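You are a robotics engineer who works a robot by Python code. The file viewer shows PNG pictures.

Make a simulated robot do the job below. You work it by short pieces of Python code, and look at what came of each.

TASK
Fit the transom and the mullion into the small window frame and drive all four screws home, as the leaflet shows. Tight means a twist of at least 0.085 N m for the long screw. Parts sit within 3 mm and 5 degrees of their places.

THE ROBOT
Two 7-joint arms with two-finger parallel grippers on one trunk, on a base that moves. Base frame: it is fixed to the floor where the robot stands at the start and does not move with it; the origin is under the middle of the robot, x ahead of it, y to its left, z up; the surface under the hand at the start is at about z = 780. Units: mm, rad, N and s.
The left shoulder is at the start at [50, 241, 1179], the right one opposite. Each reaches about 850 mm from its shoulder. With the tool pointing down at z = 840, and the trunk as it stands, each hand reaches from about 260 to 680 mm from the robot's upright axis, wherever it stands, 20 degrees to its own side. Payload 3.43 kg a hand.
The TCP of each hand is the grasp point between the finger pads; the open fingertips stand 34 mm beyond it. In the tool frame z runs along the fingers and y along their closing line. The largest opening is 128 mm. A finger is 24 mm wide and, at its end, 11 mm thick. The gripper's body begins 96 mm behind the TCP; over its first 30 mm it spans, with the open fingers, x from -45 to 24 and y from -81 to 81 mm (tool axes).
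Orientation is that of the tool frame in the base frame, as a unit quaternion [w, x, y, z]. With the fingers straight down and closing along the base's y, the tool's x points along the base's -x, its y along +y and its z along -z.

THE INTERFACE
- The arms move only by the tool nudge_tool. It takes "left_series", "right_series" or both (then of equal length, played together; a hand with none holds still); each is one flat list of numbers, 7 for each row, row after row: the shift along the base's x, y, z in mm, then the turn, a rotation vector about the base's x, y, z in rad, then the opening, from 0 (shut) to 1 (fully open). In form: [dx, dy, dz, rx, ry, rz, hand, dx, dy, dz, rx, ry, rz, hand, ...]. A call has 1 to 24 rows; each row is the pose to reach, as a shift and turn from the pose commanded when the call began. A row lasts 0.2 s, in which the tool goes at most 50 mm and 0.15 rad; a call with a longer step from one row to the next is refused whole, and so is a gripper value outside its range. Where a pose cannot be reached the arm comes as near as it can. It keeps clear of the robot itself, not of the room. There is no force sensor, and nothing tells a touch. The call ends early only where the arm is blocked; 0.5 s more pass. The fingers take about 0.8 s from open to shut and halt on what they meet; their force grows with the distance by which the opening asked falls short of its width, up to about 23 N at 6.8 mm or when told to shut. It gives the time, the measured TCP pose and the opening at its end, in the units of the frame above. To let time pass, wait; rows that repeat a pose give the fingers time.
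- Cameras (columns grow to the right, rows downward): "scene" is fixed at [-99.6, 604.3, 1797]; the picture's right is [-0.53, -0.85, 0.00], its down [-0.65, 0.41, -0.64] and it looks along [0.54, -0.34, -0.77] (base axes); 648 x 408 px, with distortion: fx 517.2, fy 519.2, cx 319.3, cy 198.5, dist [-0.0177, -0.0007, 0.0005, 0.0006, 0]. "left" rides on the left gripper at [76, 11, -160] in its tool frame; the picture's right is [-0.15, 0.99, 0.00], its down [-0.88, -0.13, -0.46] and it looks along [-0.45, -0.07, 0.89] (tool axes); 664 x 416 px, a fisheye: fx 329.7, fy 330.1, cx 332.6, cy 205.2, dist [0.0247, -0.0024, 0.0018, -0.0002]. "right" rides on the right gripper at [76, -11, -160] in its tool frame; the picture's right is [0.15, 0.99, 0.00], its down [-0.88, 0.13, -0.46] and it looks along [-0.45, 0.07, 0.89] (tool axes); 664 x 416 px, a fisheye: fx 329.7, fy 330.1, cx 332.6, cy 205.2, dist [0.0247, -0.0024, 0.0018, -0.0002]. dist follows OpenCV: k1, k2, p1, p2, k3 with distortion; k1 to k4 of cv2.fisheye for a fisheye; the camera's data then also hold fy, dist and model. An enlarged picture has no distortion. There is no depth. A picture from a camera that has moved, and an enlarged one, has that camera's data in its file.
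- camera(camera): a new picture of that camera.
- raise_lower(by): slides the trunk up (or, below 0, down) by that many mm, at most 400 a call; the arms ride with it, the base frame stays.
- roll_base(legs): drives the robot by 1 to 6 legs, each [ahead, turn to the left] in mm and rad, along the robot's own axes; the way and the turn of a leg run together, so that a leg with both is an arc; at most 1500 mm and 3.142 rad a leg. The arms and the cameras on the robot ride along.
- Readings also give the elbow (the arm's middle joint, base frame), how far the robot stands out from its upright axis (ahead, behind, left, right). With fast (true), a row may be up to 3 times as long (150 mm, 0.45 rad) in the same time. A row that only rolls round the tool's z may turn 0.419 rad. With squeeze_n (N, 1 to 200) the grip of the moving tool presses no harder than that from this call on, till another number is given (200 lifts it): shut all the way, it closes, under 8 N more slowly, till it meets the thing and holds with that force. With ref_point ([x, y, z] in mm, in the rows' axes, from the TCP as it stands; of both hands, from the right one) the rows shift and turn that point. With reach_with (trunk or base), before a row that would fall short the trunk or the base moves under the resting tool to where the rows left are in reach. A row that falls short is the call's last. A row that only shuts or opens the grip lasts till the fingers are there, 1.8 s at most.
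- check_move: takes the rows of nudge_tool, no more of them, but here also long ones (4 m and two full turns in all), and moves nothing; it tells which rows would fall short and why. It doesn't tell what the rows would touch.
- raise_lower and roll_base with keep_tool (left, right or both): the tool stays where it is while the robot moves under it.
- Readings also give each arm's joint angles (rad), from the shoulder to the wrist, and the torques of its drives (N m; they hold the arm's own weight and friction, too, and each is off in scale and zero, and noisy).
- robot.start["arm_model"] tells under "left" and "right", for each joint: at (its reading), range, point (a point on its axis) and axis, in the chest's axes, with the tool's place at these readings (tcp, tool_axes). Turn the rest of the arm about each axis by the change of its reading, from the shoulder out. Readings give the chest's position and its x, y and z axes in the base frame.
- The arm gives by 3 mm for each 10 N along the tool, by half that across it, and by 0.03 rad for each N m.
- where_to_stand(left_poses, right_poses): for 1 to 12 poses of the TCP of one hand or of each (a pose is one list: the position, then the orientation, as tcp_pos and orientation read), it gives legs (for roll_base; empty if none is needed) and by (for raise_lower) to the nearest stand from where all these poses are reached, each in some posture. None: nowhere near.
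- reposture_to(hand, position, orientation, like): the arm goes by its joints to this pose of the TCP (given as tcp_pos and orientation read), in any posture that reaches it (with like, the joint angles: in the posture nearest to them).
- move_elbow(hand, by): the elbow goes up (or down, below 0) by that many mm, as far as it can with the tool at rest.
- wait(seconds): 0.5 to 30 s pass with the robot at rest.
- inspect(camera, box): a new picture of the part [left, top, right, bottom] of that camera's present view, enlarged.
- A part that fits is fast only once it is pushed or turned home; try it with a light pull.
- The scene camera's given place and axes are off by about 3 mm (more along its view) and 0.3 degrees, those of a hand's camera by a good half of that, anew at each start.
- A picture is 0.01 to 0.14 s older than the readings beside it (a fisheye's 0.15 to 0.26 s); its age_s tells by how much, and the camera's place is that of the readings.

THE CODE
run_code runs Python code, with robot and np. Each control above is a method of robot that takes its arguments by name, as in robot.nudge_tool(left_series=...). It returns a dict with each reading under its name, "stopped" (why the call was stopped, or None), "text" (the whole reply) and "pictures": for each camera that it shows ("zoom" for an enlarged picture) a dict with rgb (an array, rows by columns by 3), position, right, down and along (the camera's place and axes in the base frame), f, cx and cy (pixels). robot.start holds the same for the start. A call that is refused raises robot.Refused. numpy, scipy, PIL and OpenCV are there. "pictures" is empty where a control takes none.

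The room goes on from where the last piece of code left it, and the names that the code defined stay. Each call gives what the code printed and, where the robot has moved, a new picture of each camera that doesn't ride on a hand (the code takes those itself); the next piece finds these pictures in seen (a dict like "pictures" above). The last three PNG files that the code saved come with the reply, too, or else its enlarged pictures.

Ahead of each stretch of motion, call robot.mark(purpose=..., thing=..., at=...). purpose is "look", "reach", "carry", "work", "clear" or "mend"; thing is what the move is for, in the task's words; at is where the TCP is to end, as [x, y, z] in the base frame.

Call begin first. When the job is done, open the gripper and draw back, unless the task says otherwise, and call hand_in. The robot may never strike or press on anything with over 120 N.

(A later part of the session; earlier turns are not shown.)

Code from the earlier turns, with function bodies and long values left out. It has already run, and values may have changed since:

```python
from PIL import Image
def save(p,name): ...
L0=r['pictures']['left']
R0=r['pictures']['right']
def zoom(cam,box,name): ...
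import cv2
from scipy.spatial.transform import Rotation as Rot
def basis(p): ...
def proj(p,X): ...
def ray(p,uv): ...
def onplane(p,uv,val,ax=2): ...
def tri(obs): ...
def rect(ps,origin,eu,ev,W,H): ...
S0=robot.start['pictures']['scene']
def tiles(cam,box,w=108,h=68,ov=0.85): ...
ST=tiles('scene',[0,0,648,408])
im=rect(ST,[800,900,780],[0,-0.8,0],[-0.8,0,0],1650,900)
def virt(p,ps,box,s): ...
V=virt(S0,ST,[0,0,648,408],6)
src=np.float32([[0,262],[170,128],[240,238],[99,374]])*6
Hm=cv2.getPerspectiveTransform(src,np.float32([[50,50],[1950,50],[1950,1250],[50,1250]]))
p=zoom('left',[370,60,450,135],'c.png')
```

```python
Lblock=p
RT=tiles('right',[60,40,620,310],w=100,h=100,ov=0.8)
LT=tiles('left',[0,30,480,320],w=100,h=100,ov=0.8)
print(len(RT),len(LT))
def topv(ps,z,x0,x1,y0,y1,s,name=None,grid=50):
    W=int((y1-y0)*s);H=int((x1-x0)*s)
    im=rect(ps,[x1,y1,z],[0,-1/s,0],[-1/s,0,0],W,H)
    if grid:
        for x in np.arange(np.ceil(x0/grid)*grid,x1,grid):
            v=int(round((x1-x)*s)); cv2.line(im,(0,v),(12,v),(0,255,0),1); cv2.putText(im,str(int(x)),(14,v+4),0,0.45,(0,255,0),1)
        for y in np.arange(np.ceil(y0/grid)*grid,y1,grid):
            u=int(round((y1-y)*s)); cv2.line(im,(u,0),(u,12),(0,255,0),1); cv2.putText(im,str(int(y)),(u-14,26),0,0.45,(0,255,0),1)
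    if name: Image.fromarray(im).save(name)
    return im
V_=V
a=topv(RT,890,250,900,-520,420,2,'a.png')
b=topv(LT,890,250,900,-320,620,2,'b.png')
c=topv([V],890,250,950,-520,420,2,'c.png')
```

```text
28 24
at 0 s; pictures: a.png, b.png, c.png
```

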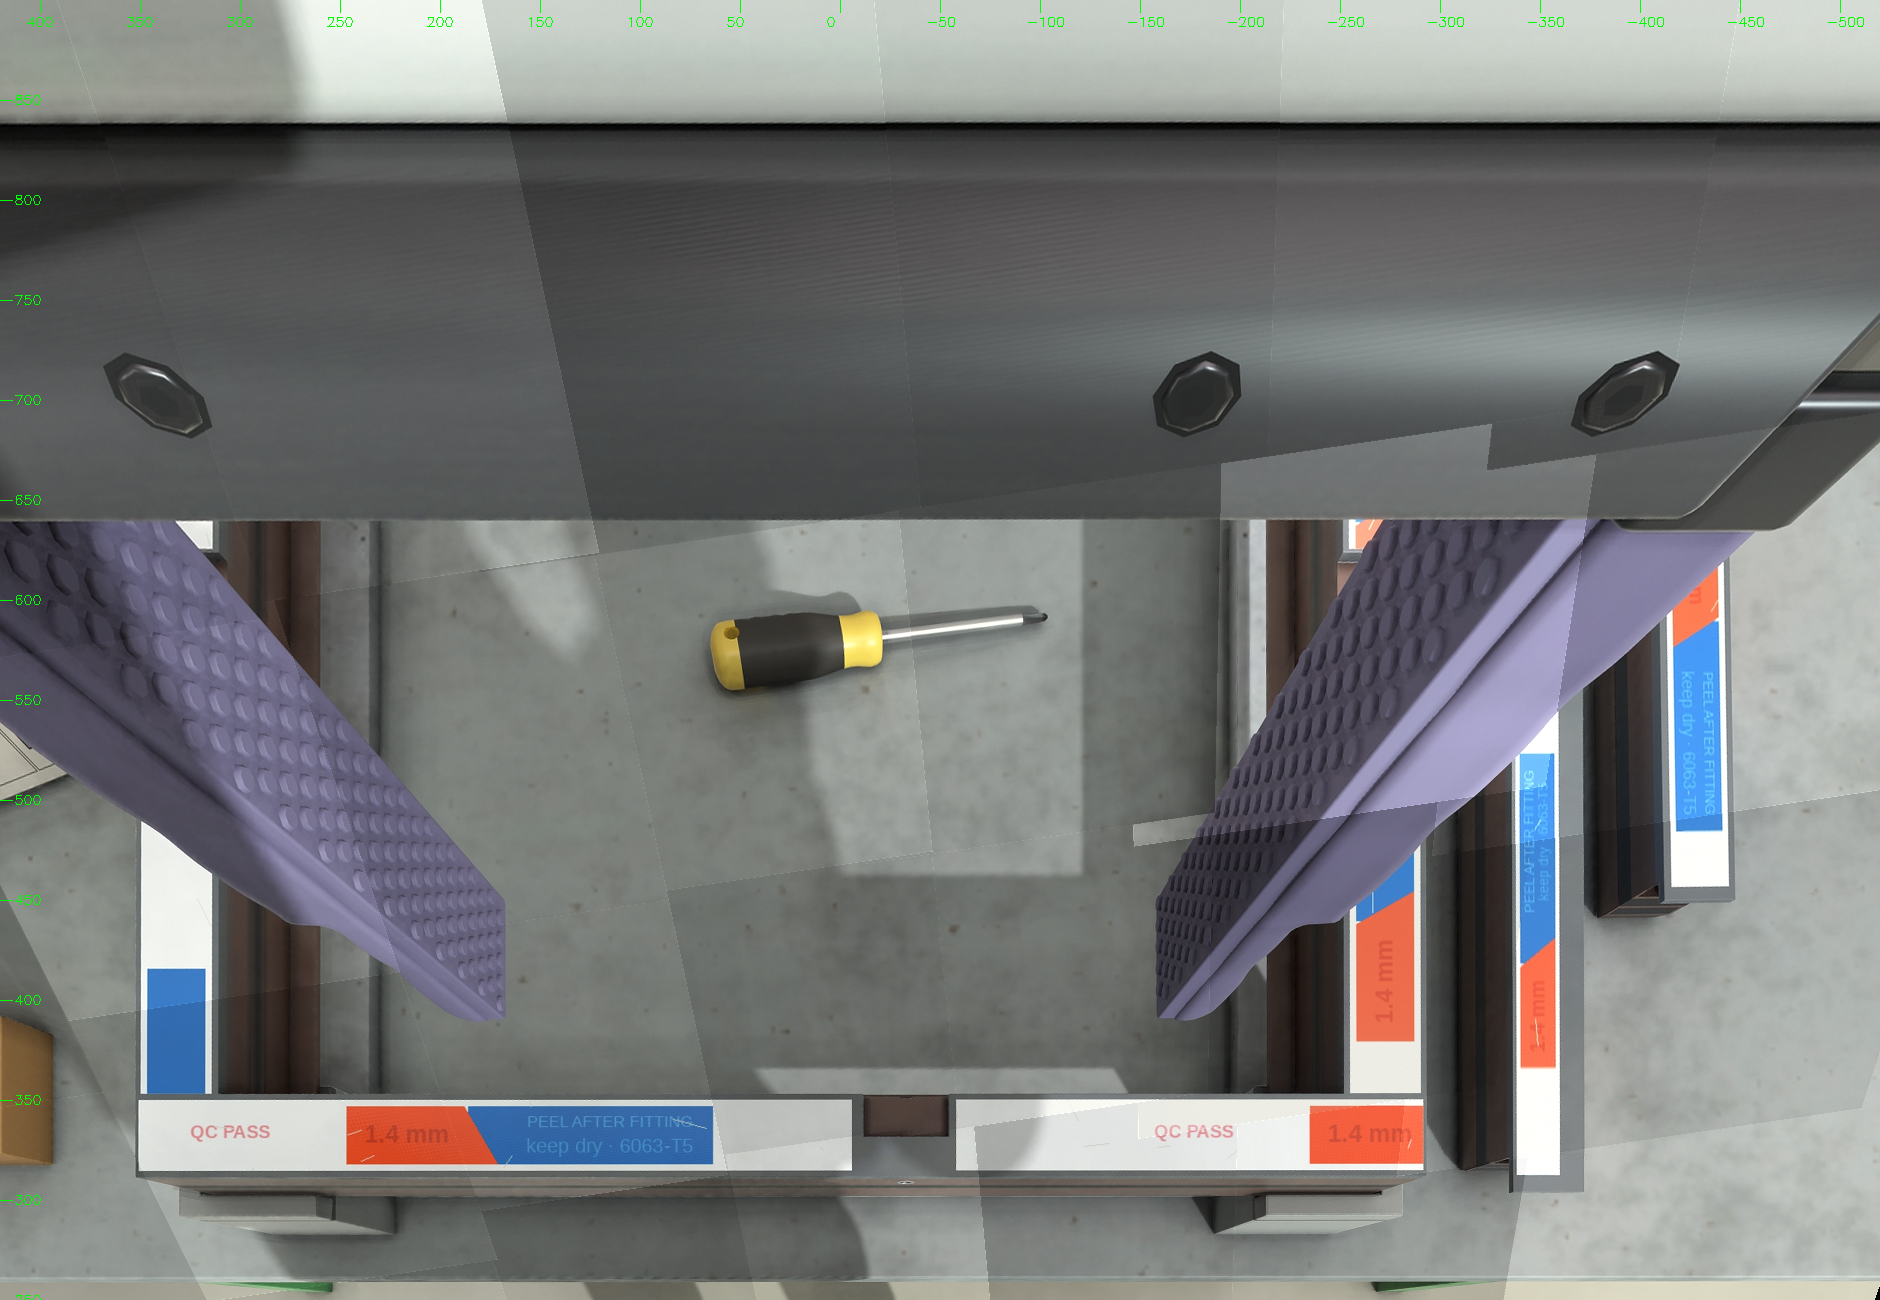

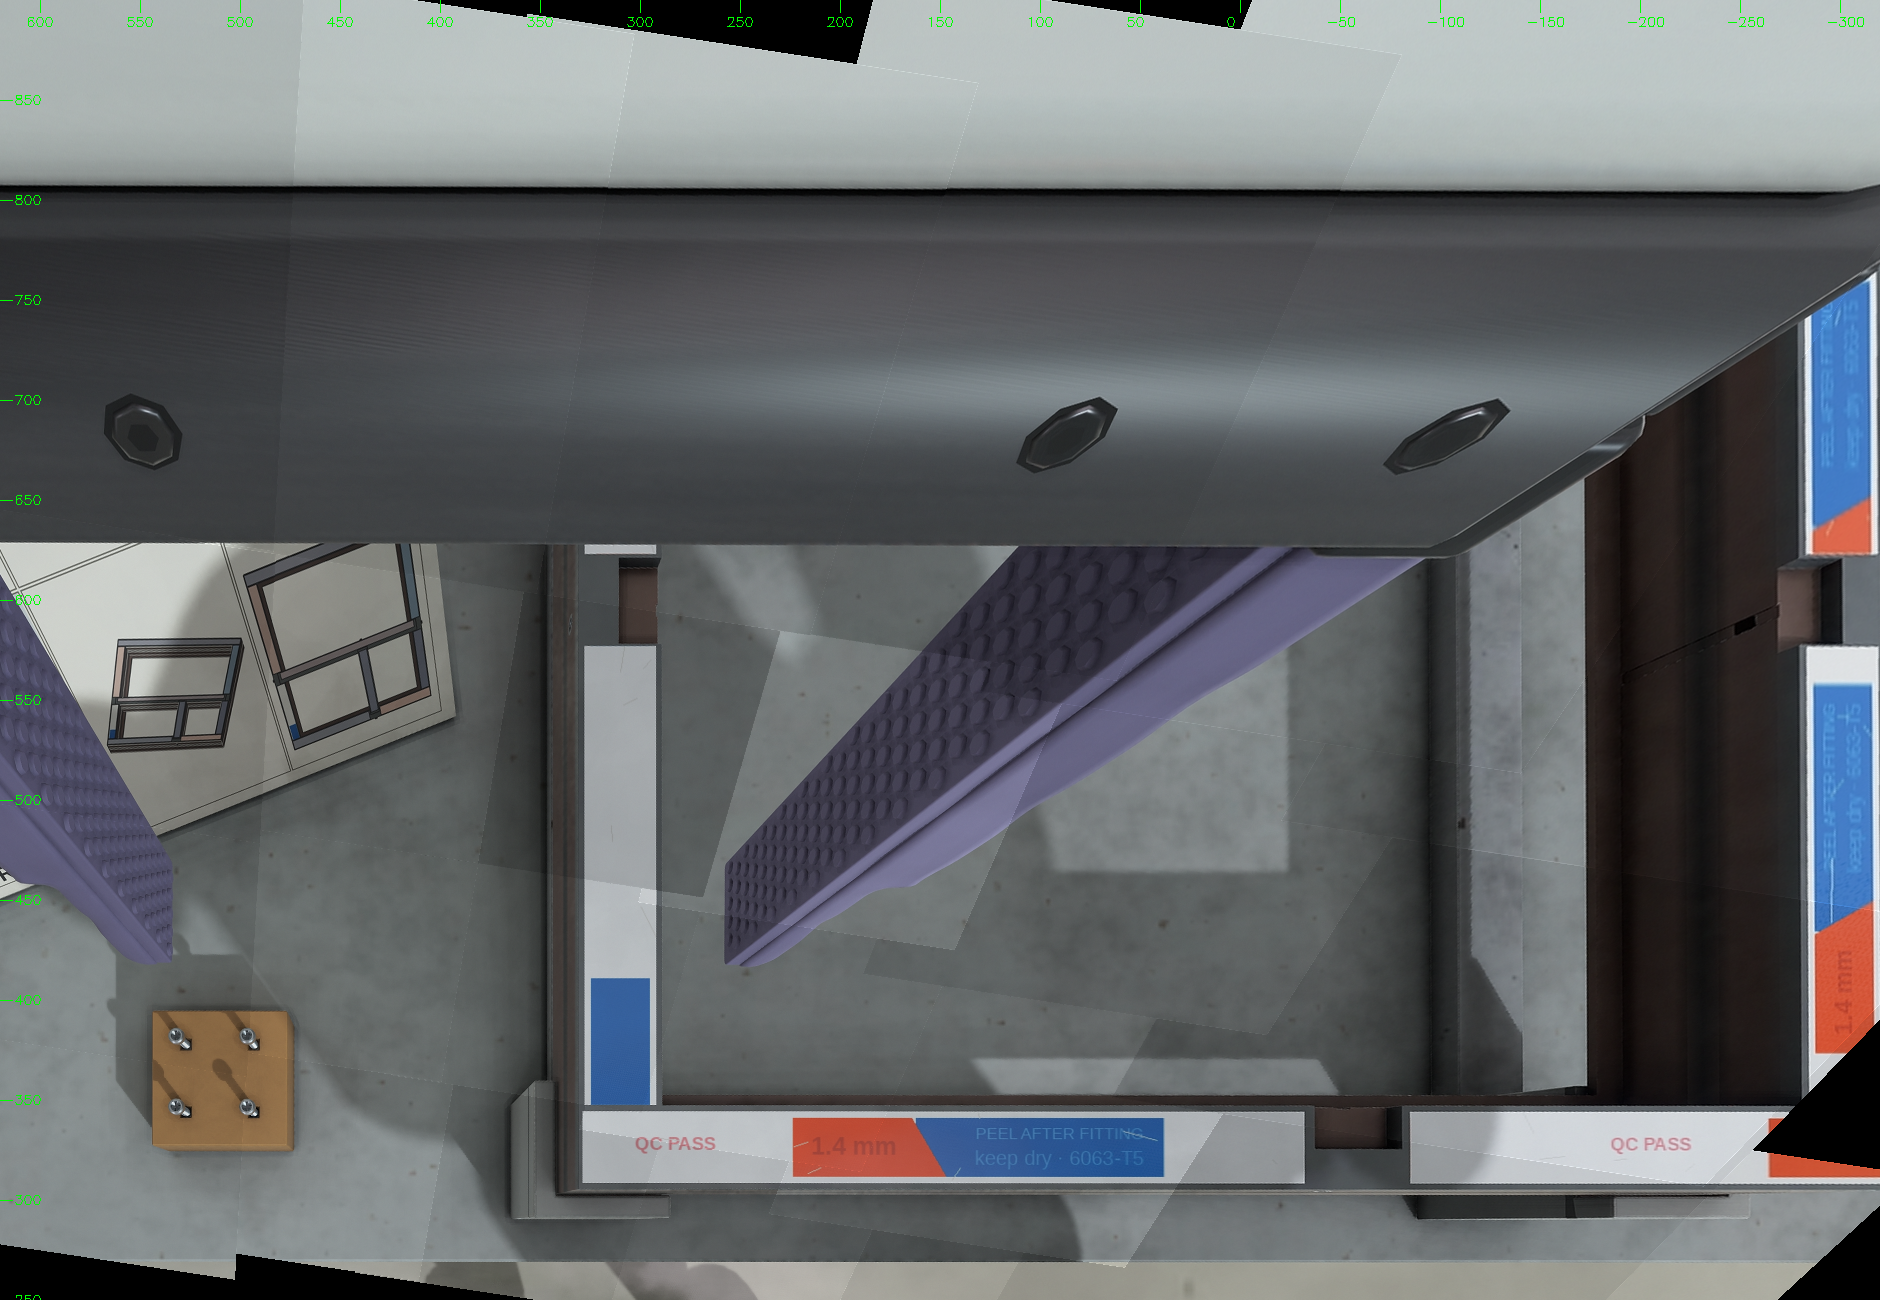

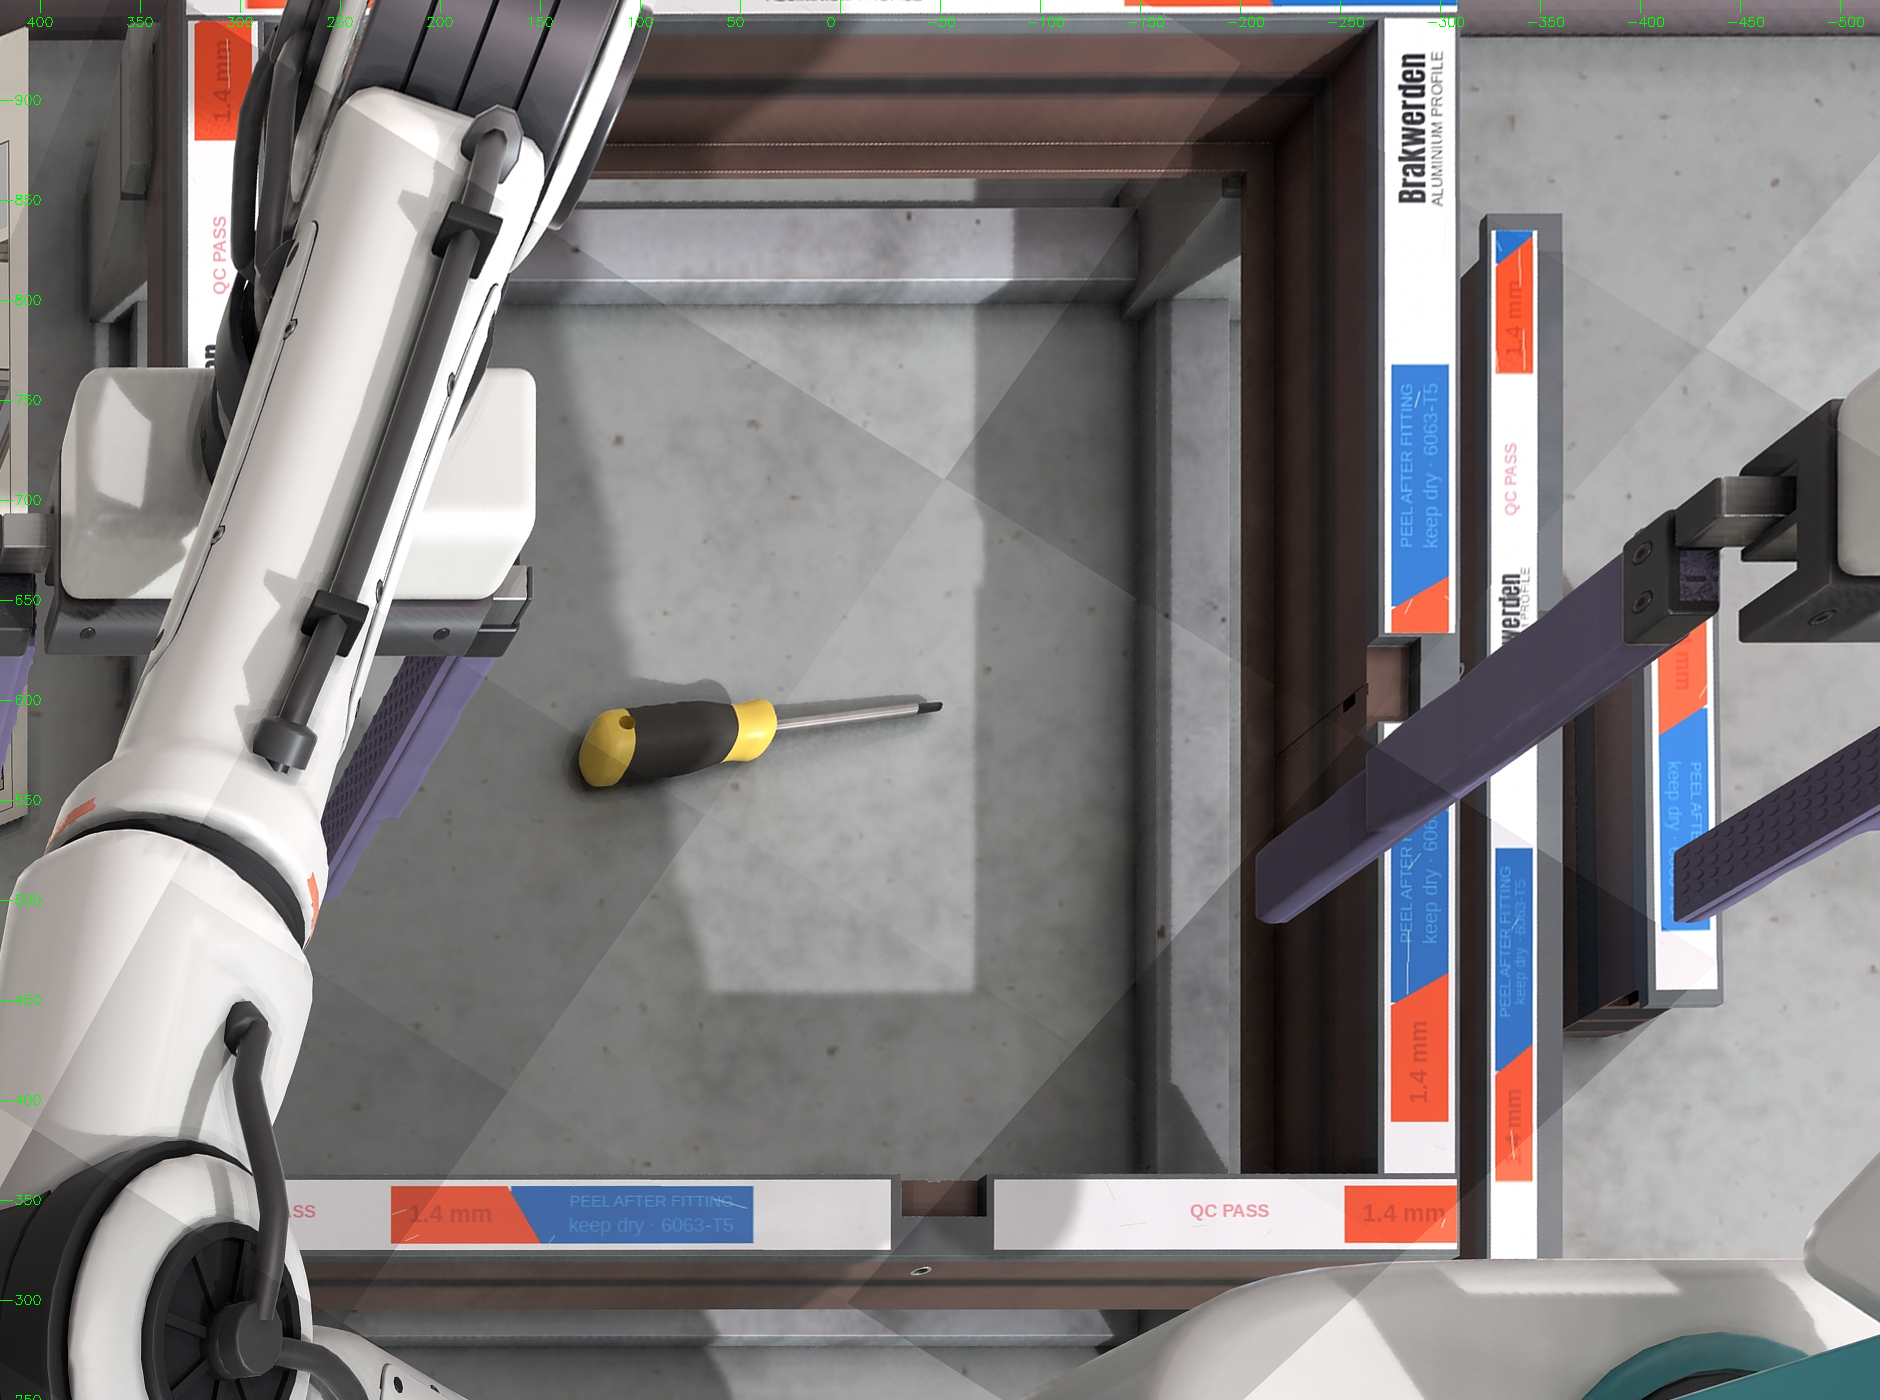

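```python
def triP(obs):
    A=np.zeros((3,3)); b=np.zeros(3); L=[]
    for o,P in obs:
        o=np.array(o,float); d=np.array(P,float)-o; d/=np.linalg.norm(d); M=np.eye(3)-np.outer(d,d); A+=M; b+=M@o; L.append((o,d))
    X=np.linalg.solve(A,b)
    return np.round(X,1),[round(float(np.linalg.norm(np.cross(X-o,d))),2) for o,d in L]
A_=lambda u,v:(R0['position'],[900-v/2,420-u/2,890])
B_=lambda u,v:(L0['position'],[900-v/2,620-u/2,890])
C_=lambda u,v:(S0['position'],[950-v/2,420-u/2,890])
F={'blue':[A_(713,1164),B_(1163,1176),C_(753,1243)],'red':[A_(347,1163),B_(793,1176),C_(391,1243)],'redR':[A_(1357,1041),B_(1815,1052),C_(1391,1121)],
'blueL':[A_(147,969),B_(591,978)],
'holeF':[A_(906,1182),C_(921,1270)],'tip':[A_(1046,617),C_(942,706)],'hang':[A_(731,633),C_(627,722)],'mulR':[A_(1734,900),C_(1722,1004)],'mulL':[A_(1664,900),C_(1650,1004)],
'trB':[A_(1556,754),C_(1533,848)],'trR':[A_(1556,1067),C_(1533,1181)]}
for k,o in F.items(): print(k,triP(o), triP(o[:2]) if len(o)==3 else '', triP([o[0],o[2]]) if len(o)==3 else '')
for sv,lv in [((538,330),(224,503)),((320,448),(436,470)),((422,643),(434,247)),((645,521),(212,281)),((612,249),(113,592)),((387,861),(508,106)),((820,614),(84,177)),((840,700),(60,160))]:
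    print(tri([(V,(1100+sv[0]/2,1750+sv[1]/2)),(Lblock,lv)]))
```

```text
blue (array([313.4,  59.9, 914.9]), [0.96, 3.23, 3.04]) (array([312.3,  59.5, 912.5]), [1.6, 1.6]) (array([314.7,  59.3, 916. ]), [1.51, 1.51])
red (array([313.8, 234.6, 914.1]), [1.37, 3.28, 3.05]) (array([312.5, 234.2, 912.2]), [1.85, 1.85]) (array([315.7, 234.1, 913.5]), [1.6, 1.6])
redR (array([ 371.3, -245.9,  916.8]), [0.14, 3.59, 3.69]) (array([ 370.5, -246.8,  913.8]), [1.54, 1.54]) (array([ 369.3, -241.1,  925.8]), [0.94, 0.94])
blueL (array([405.8, 329.7, 911.8]), [1.3, 1.3])  
holeF (array([308.2, -32.3, 902. ]), [1.3, 1.3])  
tip (array([ 665.7, -118.1,  795.4]), [3.14, 3.14])  
hang (array([640.9,  67. , 816.4]), [3.17, 3.17])  
mulR (array([ 459.1, -463.3,  870.9]), [0.49, 0.49])  
mulL (array([ 459.8, -428. ,  869.5]), [0.57, 0.57])  
trB (array([ 545.8, -380.6,  857. ]), [2.55, 2.55])  
trR (array([ 375.3, -379.2,  858.8]), [0.0, 0.0])  
(array([393.80448645, 505.83661519, 850.44753749]), array([2.9, 2.9]))
(array([394.30527132, 545.21717724, 848.68535965]), array([3.04, 3.04]))
(array([354.91297498, 545.30449144, 849.02312201]), array([2.86, 2.86]))
(array([354.27219839, 505.78668075, 850.56605494]), array([2.71, 2.71]))
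(array([412.440499  , 486.64178489, 828.98618229]), array([2.4, 2.4]))
(array([335.65615002, 564.62378227, 826.22789811]), array([2.42, 2.42]))
(array([335.29083246, 486.90659323, 829.24821697]), array([1.97, 1.97]))
(array([334.86821533, 486.94611972, 795.85508656]), array([2.12, 2.12]))
at 0 s; pictures: none, as the robot has not moved
```

```python
import time
pl1=zoom('left',[490,110,664,310],'a.png')
pl2=zoom('left',[325,170,485,290],'b.png')
Image.fromarray(V['rgb'][700:2350,0:1500]).save('c.png')
```

```text
1.89 times; it has an f, cx and cy of its own (664, 664, 3)
3.80 times; it has an f, cx and cy of its own (664, 664, 3)
at 0 s; pictures: a.png, b.png, c.png
```

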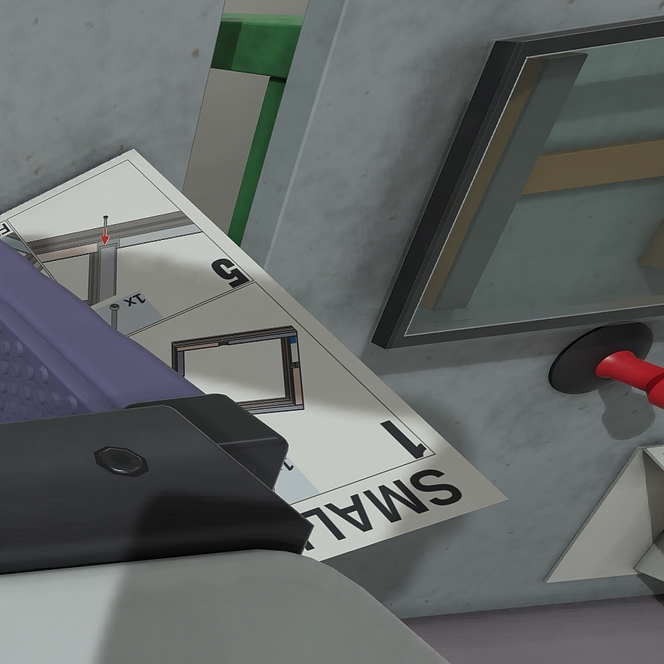

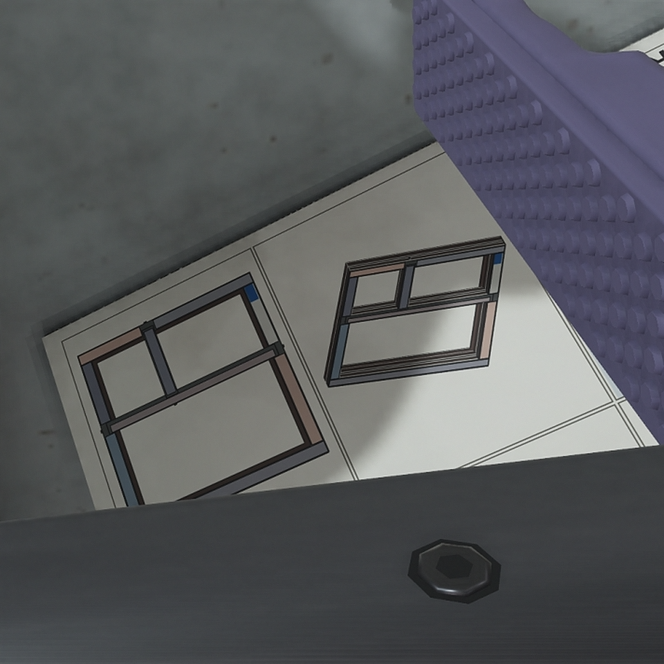

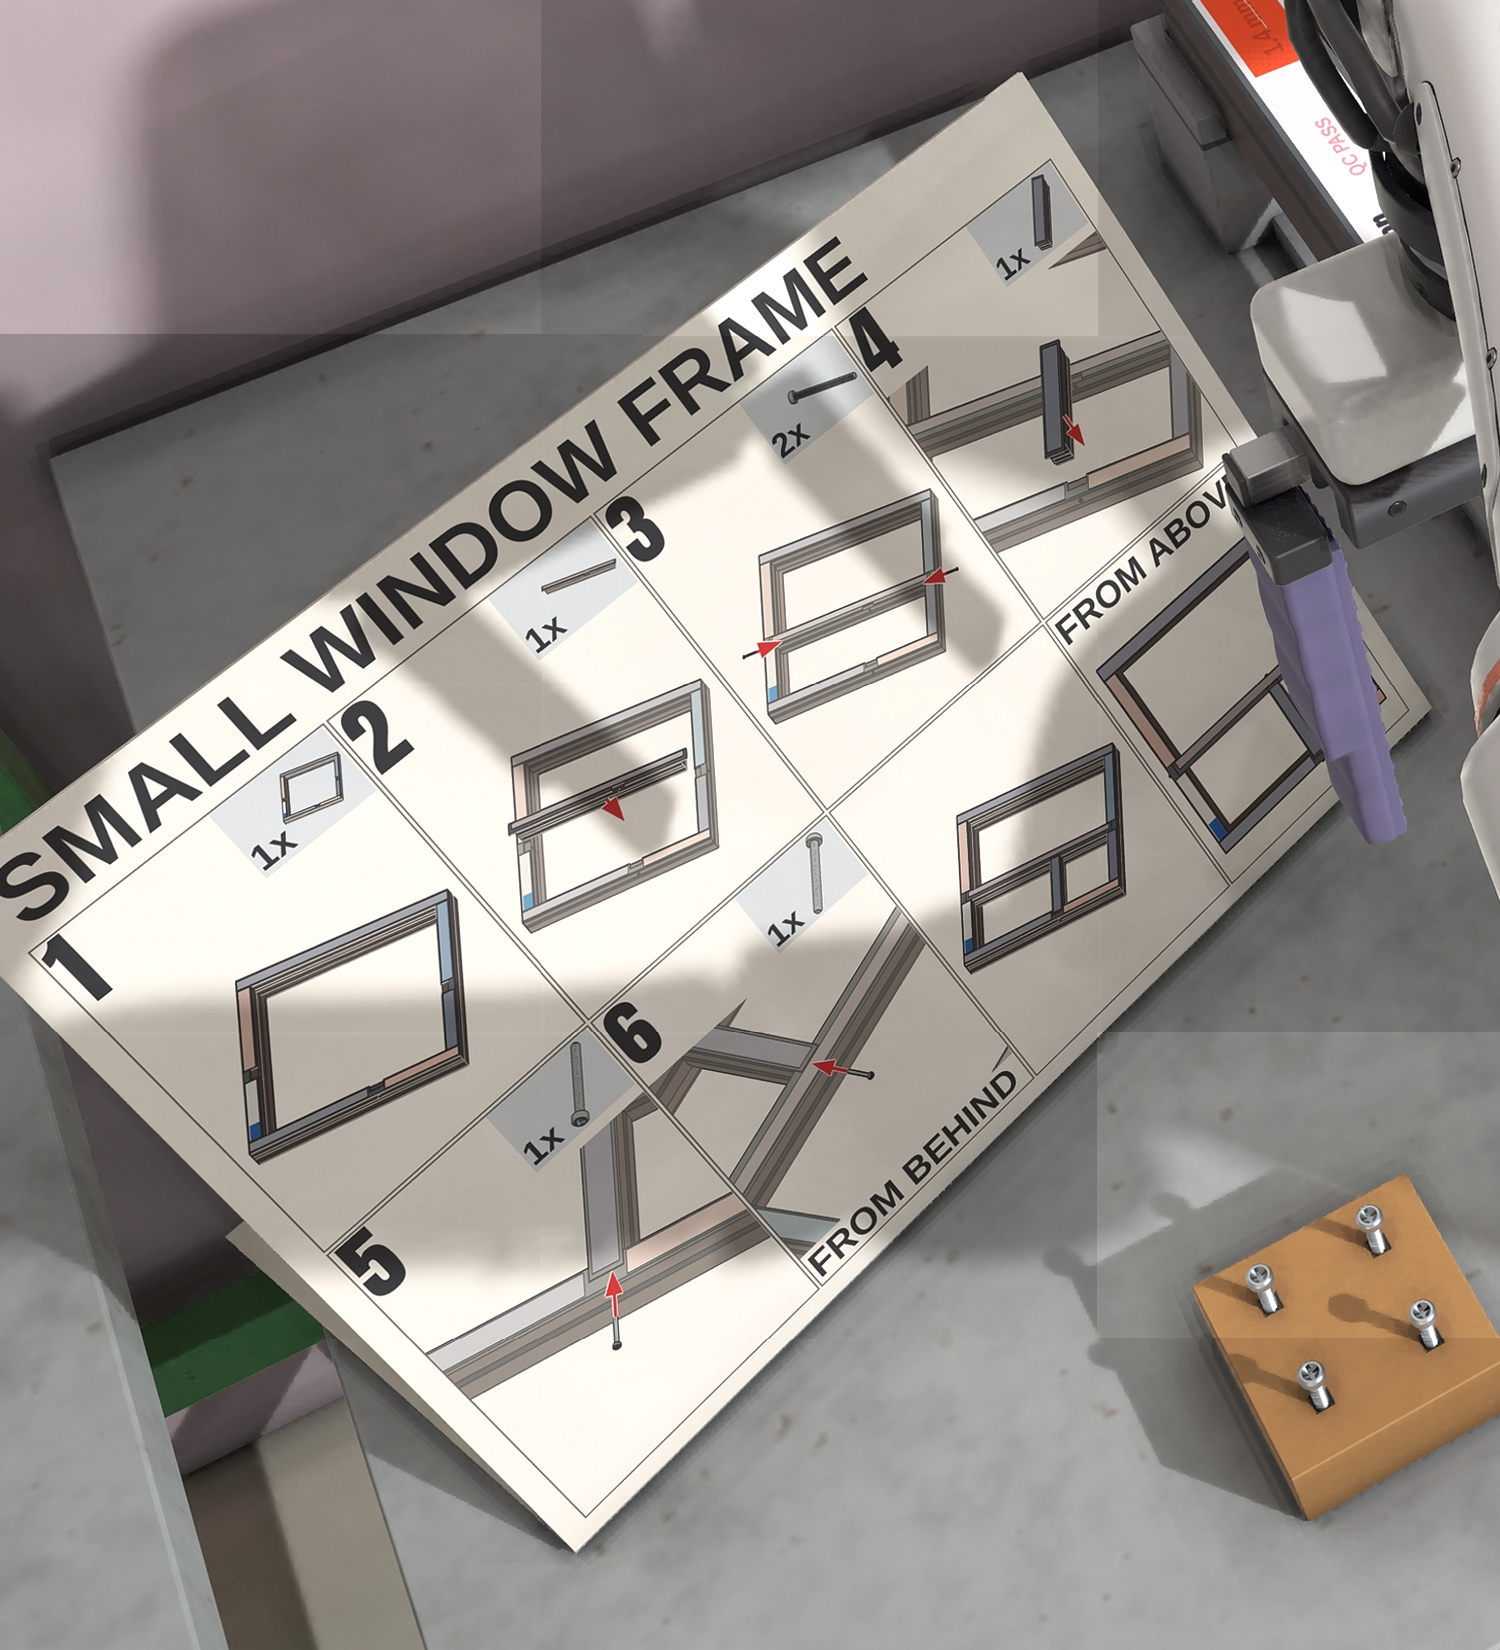

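```python
c=lambda u,v:(V,(u,v+700))
P1=tri([c(577,1552),(pl1,(133,149))]); P2=tri([c(1431,713),(pl2,(44,335))]); P3=tri([c(29,951),(pl1,(437,454))]); P4=tri([c(1043,622),(pl2,(356,478))]); P5=tri([c(826,812),(pl2,(616,401))])
P6=tri([c(585,1517),(pl1,(131,160))]); P7=tri([c(1228,884),(pl2,(254,246))]); P8=tri([c(329,1252),(pl1,(252,282))])
for P in (P1,P2,P3,P5,P6,P7,P8): print(P)
Q=np.array([P[0] for P in (P1,P2,P3,P5,P6,P7,P8)]); m=Q.mean(0); n=np.linalg.svd(Q-m)[2][2]; n*=np.sign(n[2]); print(m,n,np.degrees(np.arccos(n[2])),(Q-m)@n)
d=ray(V,(1020,772)); o=np.array(V['position']); print(o+d*((m-o)@n)/(d@n))
leaf_m,leaf_n=m,n
```

```text
(array([453.59468863, 773.0673114 , 789.39041057]), array([3.23, 3.23]))
(array([597.09569337, 388.22645155, 805.59146754]), array([3.32, 3.32]))
(array([ 584.26905277,  817.33735386, 1019.87790303]), array([3.43, 3.43]))
(array([598.19433818, 605.74167237, 905.20748121]), array([3.9, 3.9]))
(array([458.77988858, 765.98545049, 799.22483601]), array([2.75, 2.75]))
(array([566.35862762, 487.69126274, 804.76413257]), array([4.08, 4.08]))
(array([523.1779213 , 791.17411208, 905.58209392]), array([3.24, 3.24]))
[540.21003007 661.31765921 861.37690355] [-0.79780261 -0.28884097  0.52922763] 58.04671642924057 [-1.27317315  3.97320487  3.66782424 -7.01105795  1.840242   -0.67204492
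 -0.52499508]
[ 747.81364182  442.63309727 1054.98290137]
at 0 s; pictures: none, as the robot has not moved
```

```python
pb1=zoom('right',[250,0,450,110],'a.png')
pb2=zoom('left',[20,0,260,130],'b.png')
Image.fromarray(V['rgb'][1400:2448,2200:3888]).save('c.png')
for uv in [(300,8),(395,15)]: print(onplane(R0,uv,80))
for uv in [(125,32),(205,8)]: print(onplane(L0,uv,80))
print(tri([(R0,(395,15)),(L0,(128,30))]))
```

```text
2.81 times; it has an f, cx and cy of its own (664, 664, 3)
1.42 times; it has an f, cx and cy of its own (664, 664, 3)
[  90.29201773 -169.08534939   80.        ]
[ 60.12705651 185.57918006  80.        ]
[  27.6868012  -359.14537371   80.        ]
[44.52442849 -3.17536018 80.        ]
(array([157.23089411,  76.06816255, 743.51295295]), array([10.98, 10.98]))
at 0 s; pictures: a.png, b.png, c.png
```

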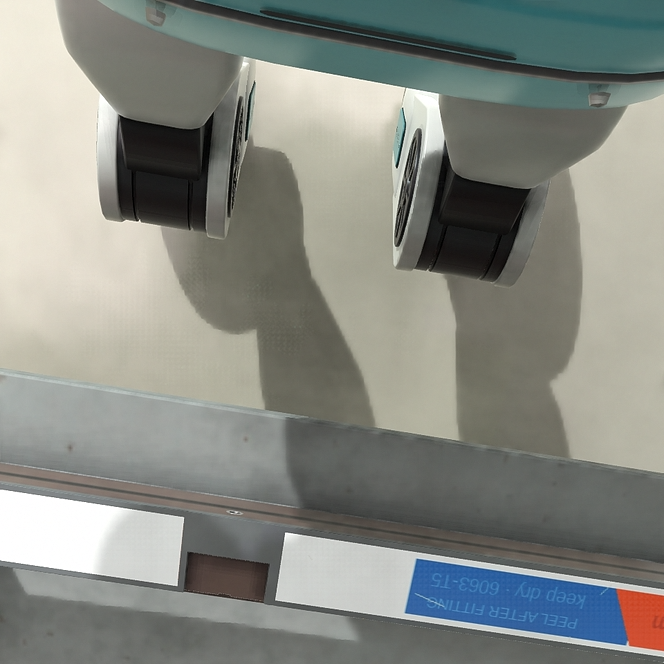

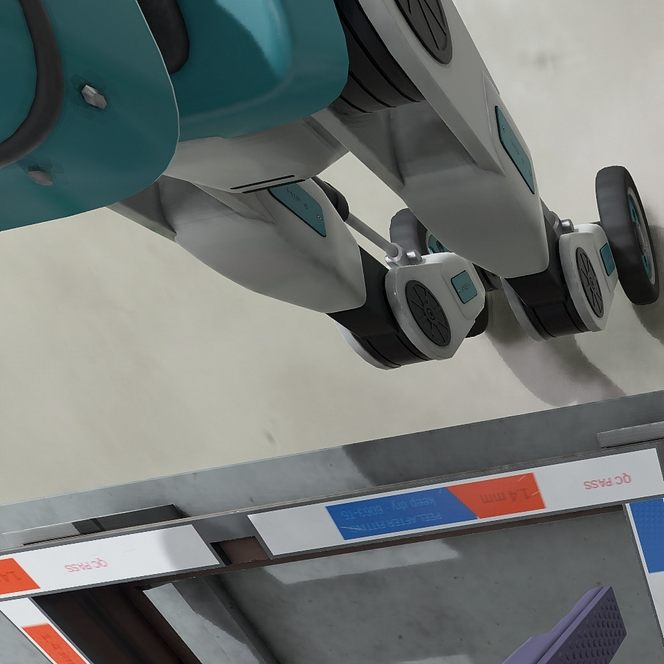

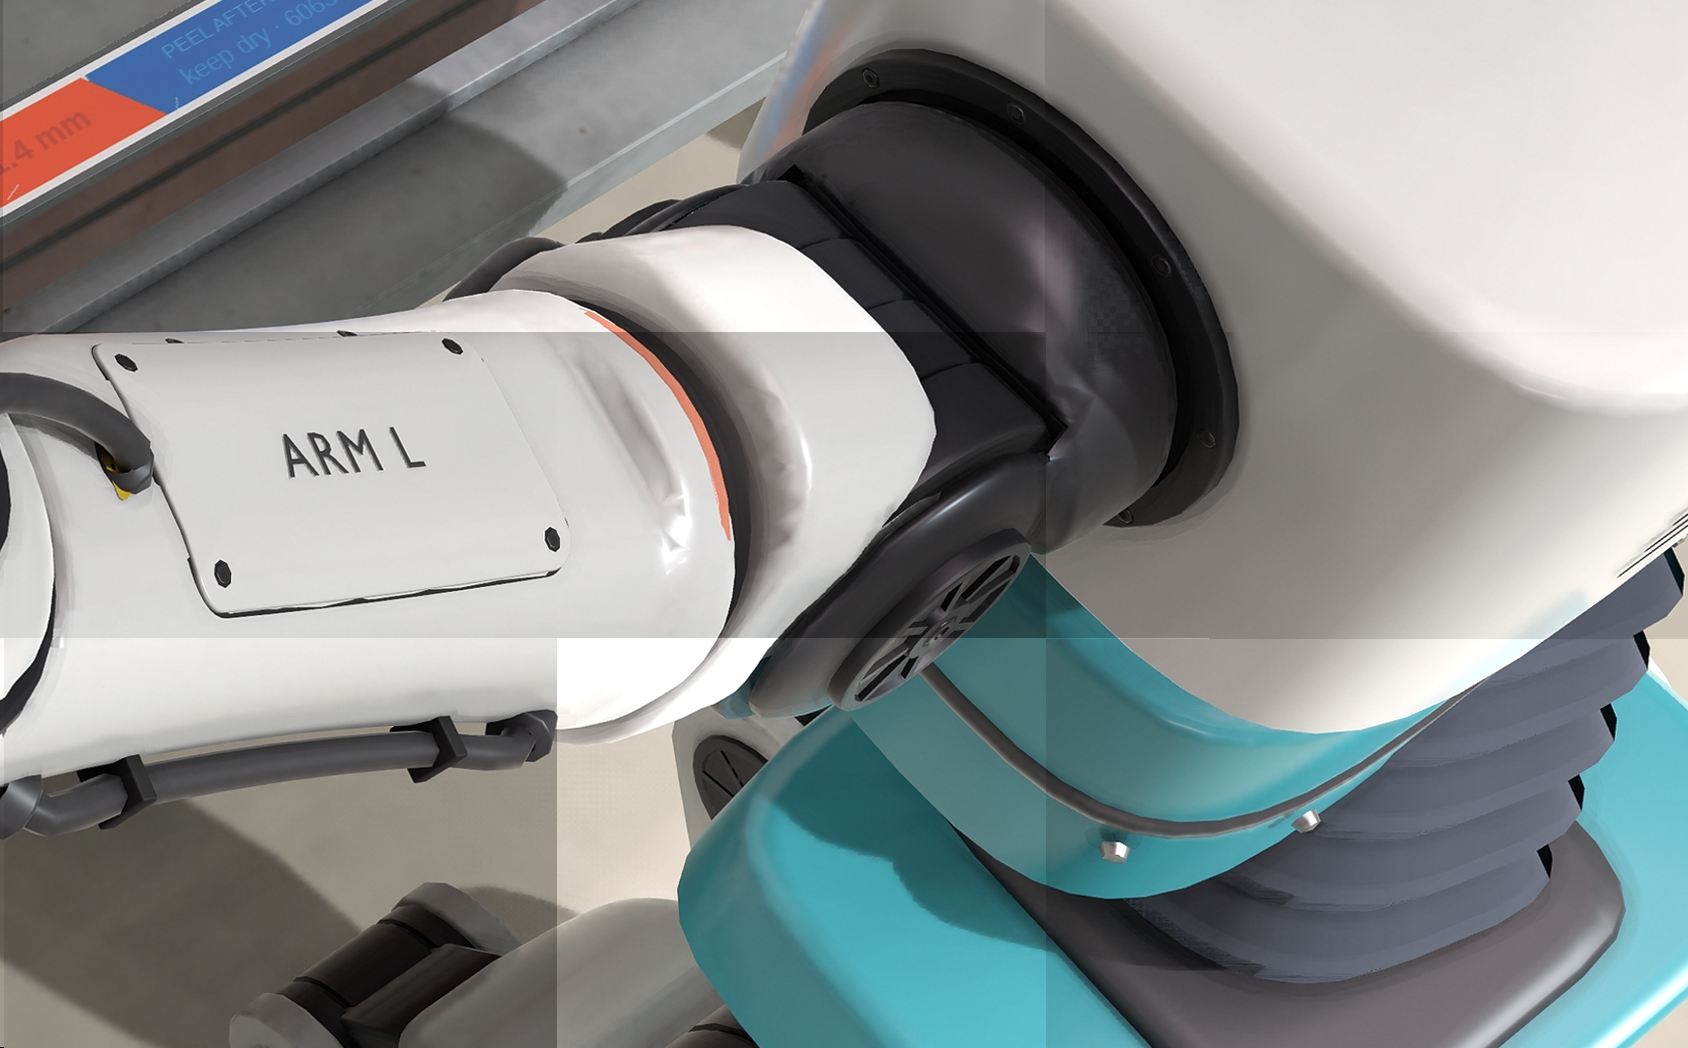

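```python
AM=robot.start['arm_model']
def Rv(v): return Rot.from_rotvec(np.asarray(v,float)).as_matrix()
def q2R(q): return Rot.from_quat([q[1],q[2],q[3],q[0]]).as_matrix()
def R2q(R):
    q=Rot.from_matrix(R).as_quat(); return [float(q[3]),float(q[0]),float(q[1]),float(q[2])]
def unit(v): v=np.asarray(v,float); return v/np.linalg.norm(v)
def fk(side,q,chest=(0,0,1179.1),yaw=0,full=False):
    m=AM[side]; R=np.eye(3); t=np.zeros(3); pts=[]; axs=[]
    for i in range(7):
        a=unit(m['axis'][i]); p=np.array(m['point'][i])
        pts.append(R@p+t); axs.append(R@a)
        Ri=Rv(a*(q[i]-m['at'][i])); ti=p-Ri@p
        t=R@ti+t; R=R@Ri
    P=R@np.array(m['tcp'])+t; RR=R@Rot.from_matrix(np.array(m['tool_axes']).T).as_matrix()
    C=Rv([0,0,yaw]); c=np.array(chest,float)
    if full: return C@P+c,C@RR,np.array(pts)@C.T+c,np.array(axs)@C.T
    return C@P+c,C@RR
def ik(side,P,R,q0,chest=(0,0,1179.1),yaw=0,it=100,center=0.0):
    rg=np.array(AM[side]['range']); q=np.array(q0,float)
    for k in range(it):
        p,r,pts,axs=fk(side,q,chest,yaw,True)
        e=np.r_[(P-p)/300,Rot.from_matrix(R@r.T).as_rotvec()]
        J=np.vstack([np.cross(axs,p-pts).T/300,axs.T])
        if np.linalg.norm(e)<1e-4 and (center==0 or k>20): break
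        w=np.ones(7)
        for _ in range(3):
            Jw=J*w; Jp=Jw.T@np.linalg.inv(Jw@Jw.T+1e-3*np.eye(6)); dq=w*(Jp@e)
            if center and k<20:
                g=-(q-rg.mean(1))/(rg[:,1]-rg[:,0])**2*center; dq=dq+w*((np.eye(7)-Jp@Jw)@g)
            bad=((q+dq<rg[:,0]+0.02)&(dq<0))|((q+dq>rg[:,1]-0.02)&(dq>0))
            if not (bad&(w>0)).any(): break
            w[bad]=0
        n=np.abs(dq).max(); q=np.clip(q+dq*min(1,0.3/max(n,1e-9)),rg[:,0]+0.02,rg[:,1]-0.02)
    p,r=fk(side,q,chest,yaw)
    return q,np.linalg.norm(P-p),np.linalg.norm(Rot.from_matrix(R@r.T).as_rotvec())
RD=np.array([[-1,0,0],[0,1,0],[0,0,-1.]])
def Rz(a): return Rv([0,0,np.radians(a)])
def Rx(a): return Rv([np.radians(a),0,0])
def Ry(a): return Rv([0,np.radians(a),0])
def pose(P,R): return [float(v) for v in P]+R2q(R)
st=robot.start
print(fk('right',st['right_joint angles'],st['chest position']))
print(robot.where_to_stand(right_poses=[pose([596,-380,860],RD),pose([582,28,915],Rz(-90)@RD),pose([582,28,1000],Rz(-90)@RD)]))
print(robot.where_to_stand(right_poses=[pose([720,-33,920],Rz(0)@RD)])['text'])
print(robot.where_to_stand(left_poses=[pose([720,-33,920],Rz(0)@RD)])['text'])
print(robot.where_to_stand(left_poses=[pose([645,35,820],Rz(90)@RD)])['text'])
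print(robot.where_to_stand(right_poses=[pose([582,470,920],Rz(90)@RD)])['text'])
print(robot.where_to_stand(right_poses=[pose([880,-33,920],Rz(0)@RD)])['text'])
```

```text
(array([ 303.6708765 ,  -11.84619133, 1218.06273023]), array([[-9.99998320e-01, -1.75391585e-03,  5.33433384e-04],
       [-1.75421557e-03,  9.99998303e-01, -5.61930180e-04],
       [-5.32446901e-04, -5.62864993e-04, -9.99999700e-01]]))
{'stopped': None, 'text': 'legs: [[75.0, 0.0], [0.0, 0.262]]\nby: 0.0', 'legs': [[75.0, 0.0], [0.0, 0.262]], 'by': 0.0, 'pictures': {}}
legs: [[0.0, 0.785], [106.1, 0.0], [0.0, -0.262]]
by: 0.0
legs: [[0.0, -1.107], [167.7, 0.0], [0.0, 0.583]]
by: 0.0
legs: [[0.0, -0.785], [106.1, 0.0], [0.0, 0.524]]
by: 0.0
legs: [[0.0, 1.405], [456.2, 0.0], [0.0, -1.143]]
by: 0.0
legs: [[0.0, -0.785], [106.1, 0.0], [0.0, 2.356]]
by: 0.0
at 0 s; pictures: scene
```

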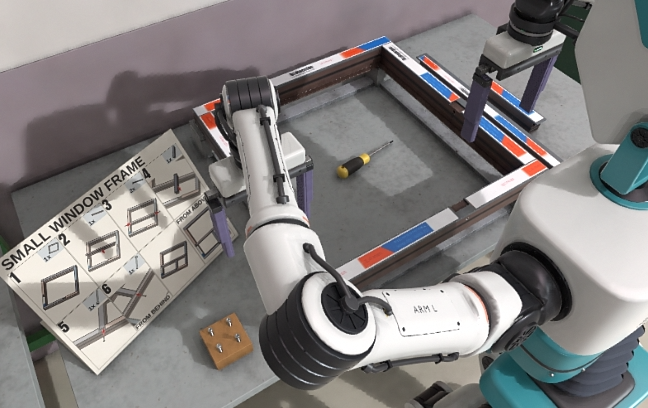

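```python
def rd(r):
    global ST8
    ST8={k:v for k,v in r.items() if k not in('pictures','text')}
    return ST8
def show(r,sides=('left','right')):
    print('t',r['t'],'stopped',r['stopped'],'base',r['robot x, y, heading'],'chest',r['chest position'])
    for s in sides: print(s,r[s+'_tcp_pos'],r[s+'_orientation'],'gap',r[s+'_finger_gap'],'q',r[s+'_joint angles'],'tq',r[s+'_joint torques'],'elbow',r[s+'_elbow'])
VIEWS={'S0':dict(cam='scene',ps=[V],p=S0),'R0':dict(cam='right',ps=RT,p=R0,st=robot.start),'L0':dict(cam='left',ps=LT,p=L0,st=robot.start)}
robot.mark(purpose='reach',thing='transom and screwdriver',at=[379,-12,1218])
r=robot.roll_base(legs=[[75,0]]); rd(r); print(r['text'])
def view(name,cam,box=None,w=110,h=110):
    p=robot.camera(camera=cam)['pictures'][cam]
    if cam=='scene': ps=tiles(cam,box or [150,20,600,330])
    else: ps=tiles(cam,box or [20,0,644,330],w=w,h=h,ov=0.8)
    VIEWS[name]=dict(cam=cam,ps=[p]+ps,p=p,st=dict(ST8)); return p
t0=time.time()
p=view('R1','right'); save(p,'r.png'); p=view('L1','left'); save(p,'l.png'); print(time.time()-t0)
```

```text
t: 1.3
left_tcp_pos: [440.6, 412.9, 1137.8]
left_orientation: [0.0, 0.001, 1.0, 0.0]
left_finger_gap: 128.0
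left_joint angles: [-0.035, 2.161, 0.243, 1.81, 2.189, -1.6, 0.33]
left_joint torques: [4.85, 7.2, 6.36, -3.36, -0.01, -0.12, -0.16]
left_elbow: [150.9, 495.6, 1354.1]
right_tcp_pos: [380.2, -13.4, 1217.0]
right_orientation: [0.0, -0.001, 1.0, 0.0]
right_finger_gap: 127.8
right_joint angles: [2.042, 0.197, -1.154, 1.672, -1.012, 1.977, -1.449]
right_joint torques: [10.71, 1.78, 6.12, -2.65, 0.02, -0.12, 0.11]
right_elbow: [393.4, -283.2, 1323.3]
trunk travel left (down, up): [-350.0, 51.0]
robot x, y, heading: [75.1, 3.5, -0.002]
stands out: [410.0, 280.0, 567.0, 345.0]
chest position: [74.6, -0.1, 1178.6]
chest axes: [[1.0, 0.0, -0.0007], [0.0, 1.0, 0.0], [0.0007, 0.0, 1.0]]
102.94847202301025
at 1 s; pictures: scene, r.png, l.png
```

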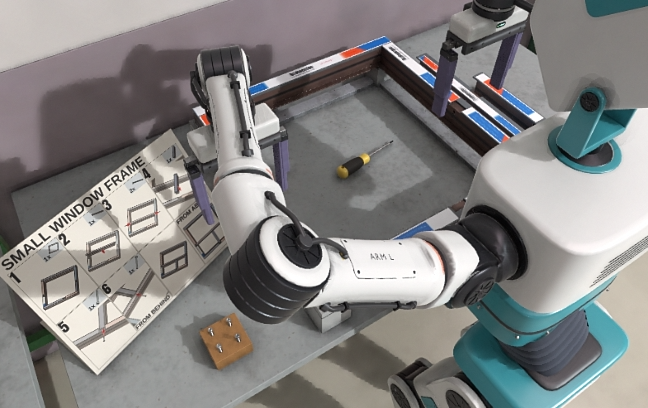

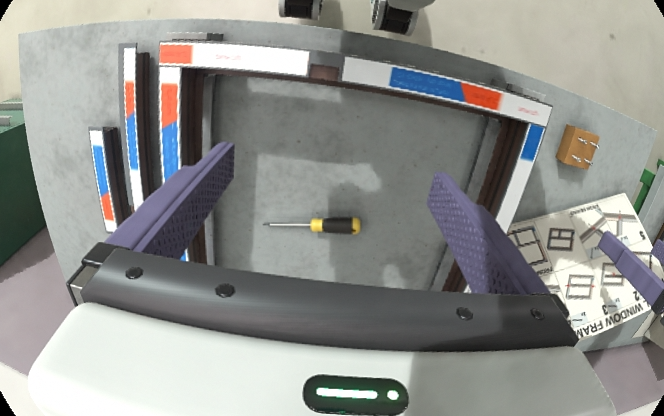

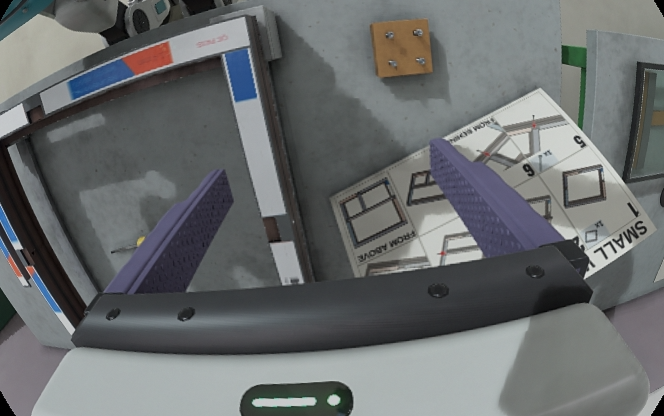

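```python
def inside(p,X,m=3):
    X=np.atleast_2d(X); c=(X-np.array(p['position']))@np.array(p['along'])
    uv=proj(p,X); h,w=p['rgb'].shape[:2]
    return ((uv[:,0]>m)&(uv[:,0]<w-1-m)&(uv[:,1]>m)&(uv[:,1]<h-1-m)&(c>0)).all()
def patch(ps,C,half=10,s=10,eu=(0,-1,0),ev=(-1,0,0)):
    C=np.array(C,float); eu=np.array(eu,float); ev=np.array(ev,float)
    cs=np.array([C+a*half*eu+b*half*ev for a in(-1,1) for b in(-1,1)])
    good=[p for p in ps if inside(p,cs) and 'dist' not in p]
    n=int(2*half*s)+1
    return rect([good[-1]] if good else ps,C-half*eu-half*ev,eu/s,ev/s,n,n)
def chroma(im):
    im=im.astype(float); return (im.max(2)-im.min(2))/(im.max(2)+10)
def luma(im): return im.astype(float).min(2)
def corner(ps,C,sx,sy,kind='lab',half=12,s=8,it=3):
    # the label (or tape) lies towards sx in x and sy in y from the corner
    C=np.array(C,float)
    for k in range(it):
        im=patch(ps,C,half,s,eu=(0,sy,0),ev=(sx,0,0)); g=luma(im); g=-g if kind=='lab' else g
        g=cv2.GaussianBlur(g,(0,0),1.0); c=half*s; w=int((5 if k==0 else 1.5)*s)
        def edge(prof):
            d=np.gradient(prof); seg=d[c-w:c+w+1]; i=int(np.argmax(seg))+c-w
            lo=max(i-6,0); ww=np.clip(d[lo:i+7]-0.3*d[i],0,None); return ((np.arange(lo,lo+len(ww))*ww).sum()/max(ww.sum(),1e-9)-c)/s,d[i]
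        a=int((6 if k==0 else 1.5)*s); b=int(11*s)
        dy,e1=edge(g[c+a:c+b].mean(0)); dx,e2=edge(g[:,c+a:c+b].mean(1))
        C=C+np.array([sx*dx,sy*dy,0])
    return C,min(e1,e2),patch(ps,C,8,8)
ZT=913.5
FE={'fR1':([314,234.5,ZT],1,-1),'fR2':([341.5,234.5,ZT],-1,-1),'fB1':([313.5,59.7,ZT],1,1),'fB2':([341,59.7,ZT],-1,1),
'fr1':([313.5,-225,ZT],1,-1),'fr2':([341,-225,ZT],-1,-1),'lB1':([406,329.7,ZT],-1,-1),'lB2':([406,302,ZT],-1,1),
'rR1':([372,-246,ZT],1,-1),'rR2':([372,-274,ZT],1,1),'rB1':([745,-250,ZT],-1,-1),'rB2':([745,-278,ZT],-1,1),'rb1':([543,-248,ZT],-1,-1),'rb2':([543,-276,ZT],-1,1),
'lR1':([854,329,ZT],1,-1),'lR2':([854,301,ZT],1,1)}
def collect(names,FE,out='a.png'):
    rows=[]; obs={}
    for n in names:
        row=[]
        for k,f in FE.items():
            v=VIEWS[n]; 
            if not inside(v['p'],np.array(f[0],float)): row.append(np.zeros((129,129,3),np.uint8)); continue
            C,e,im=corner(v['ps'],f[0],f[1],f[2],*f[3:]); im=im.copy()
            cv2.drawMarker(im,(64,64),(0,255,0),cv2.MARKER_CROSS,12,1); cv2.putText(im,'%s %s'%(n,k),(2,12),0,0.45,(0,255,0),1); cv2.putText(im,'%.1f'%e,(2,124),0,0.45,(0,255,0),1)
            row.append(im); obs[n,k]=(C,e)
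        rows.append(np.hstack(row))
    Image.fromarray(np.vstack(rows)).save(out); return obs
ob=collect(['S0','R0','L0','R1','L1'],FE)
topv(VIEWS['R1']['ps'],ZT,280,720,-520,420,2,'b.png');
```

```text
at 1 s; pictures: b.png
```

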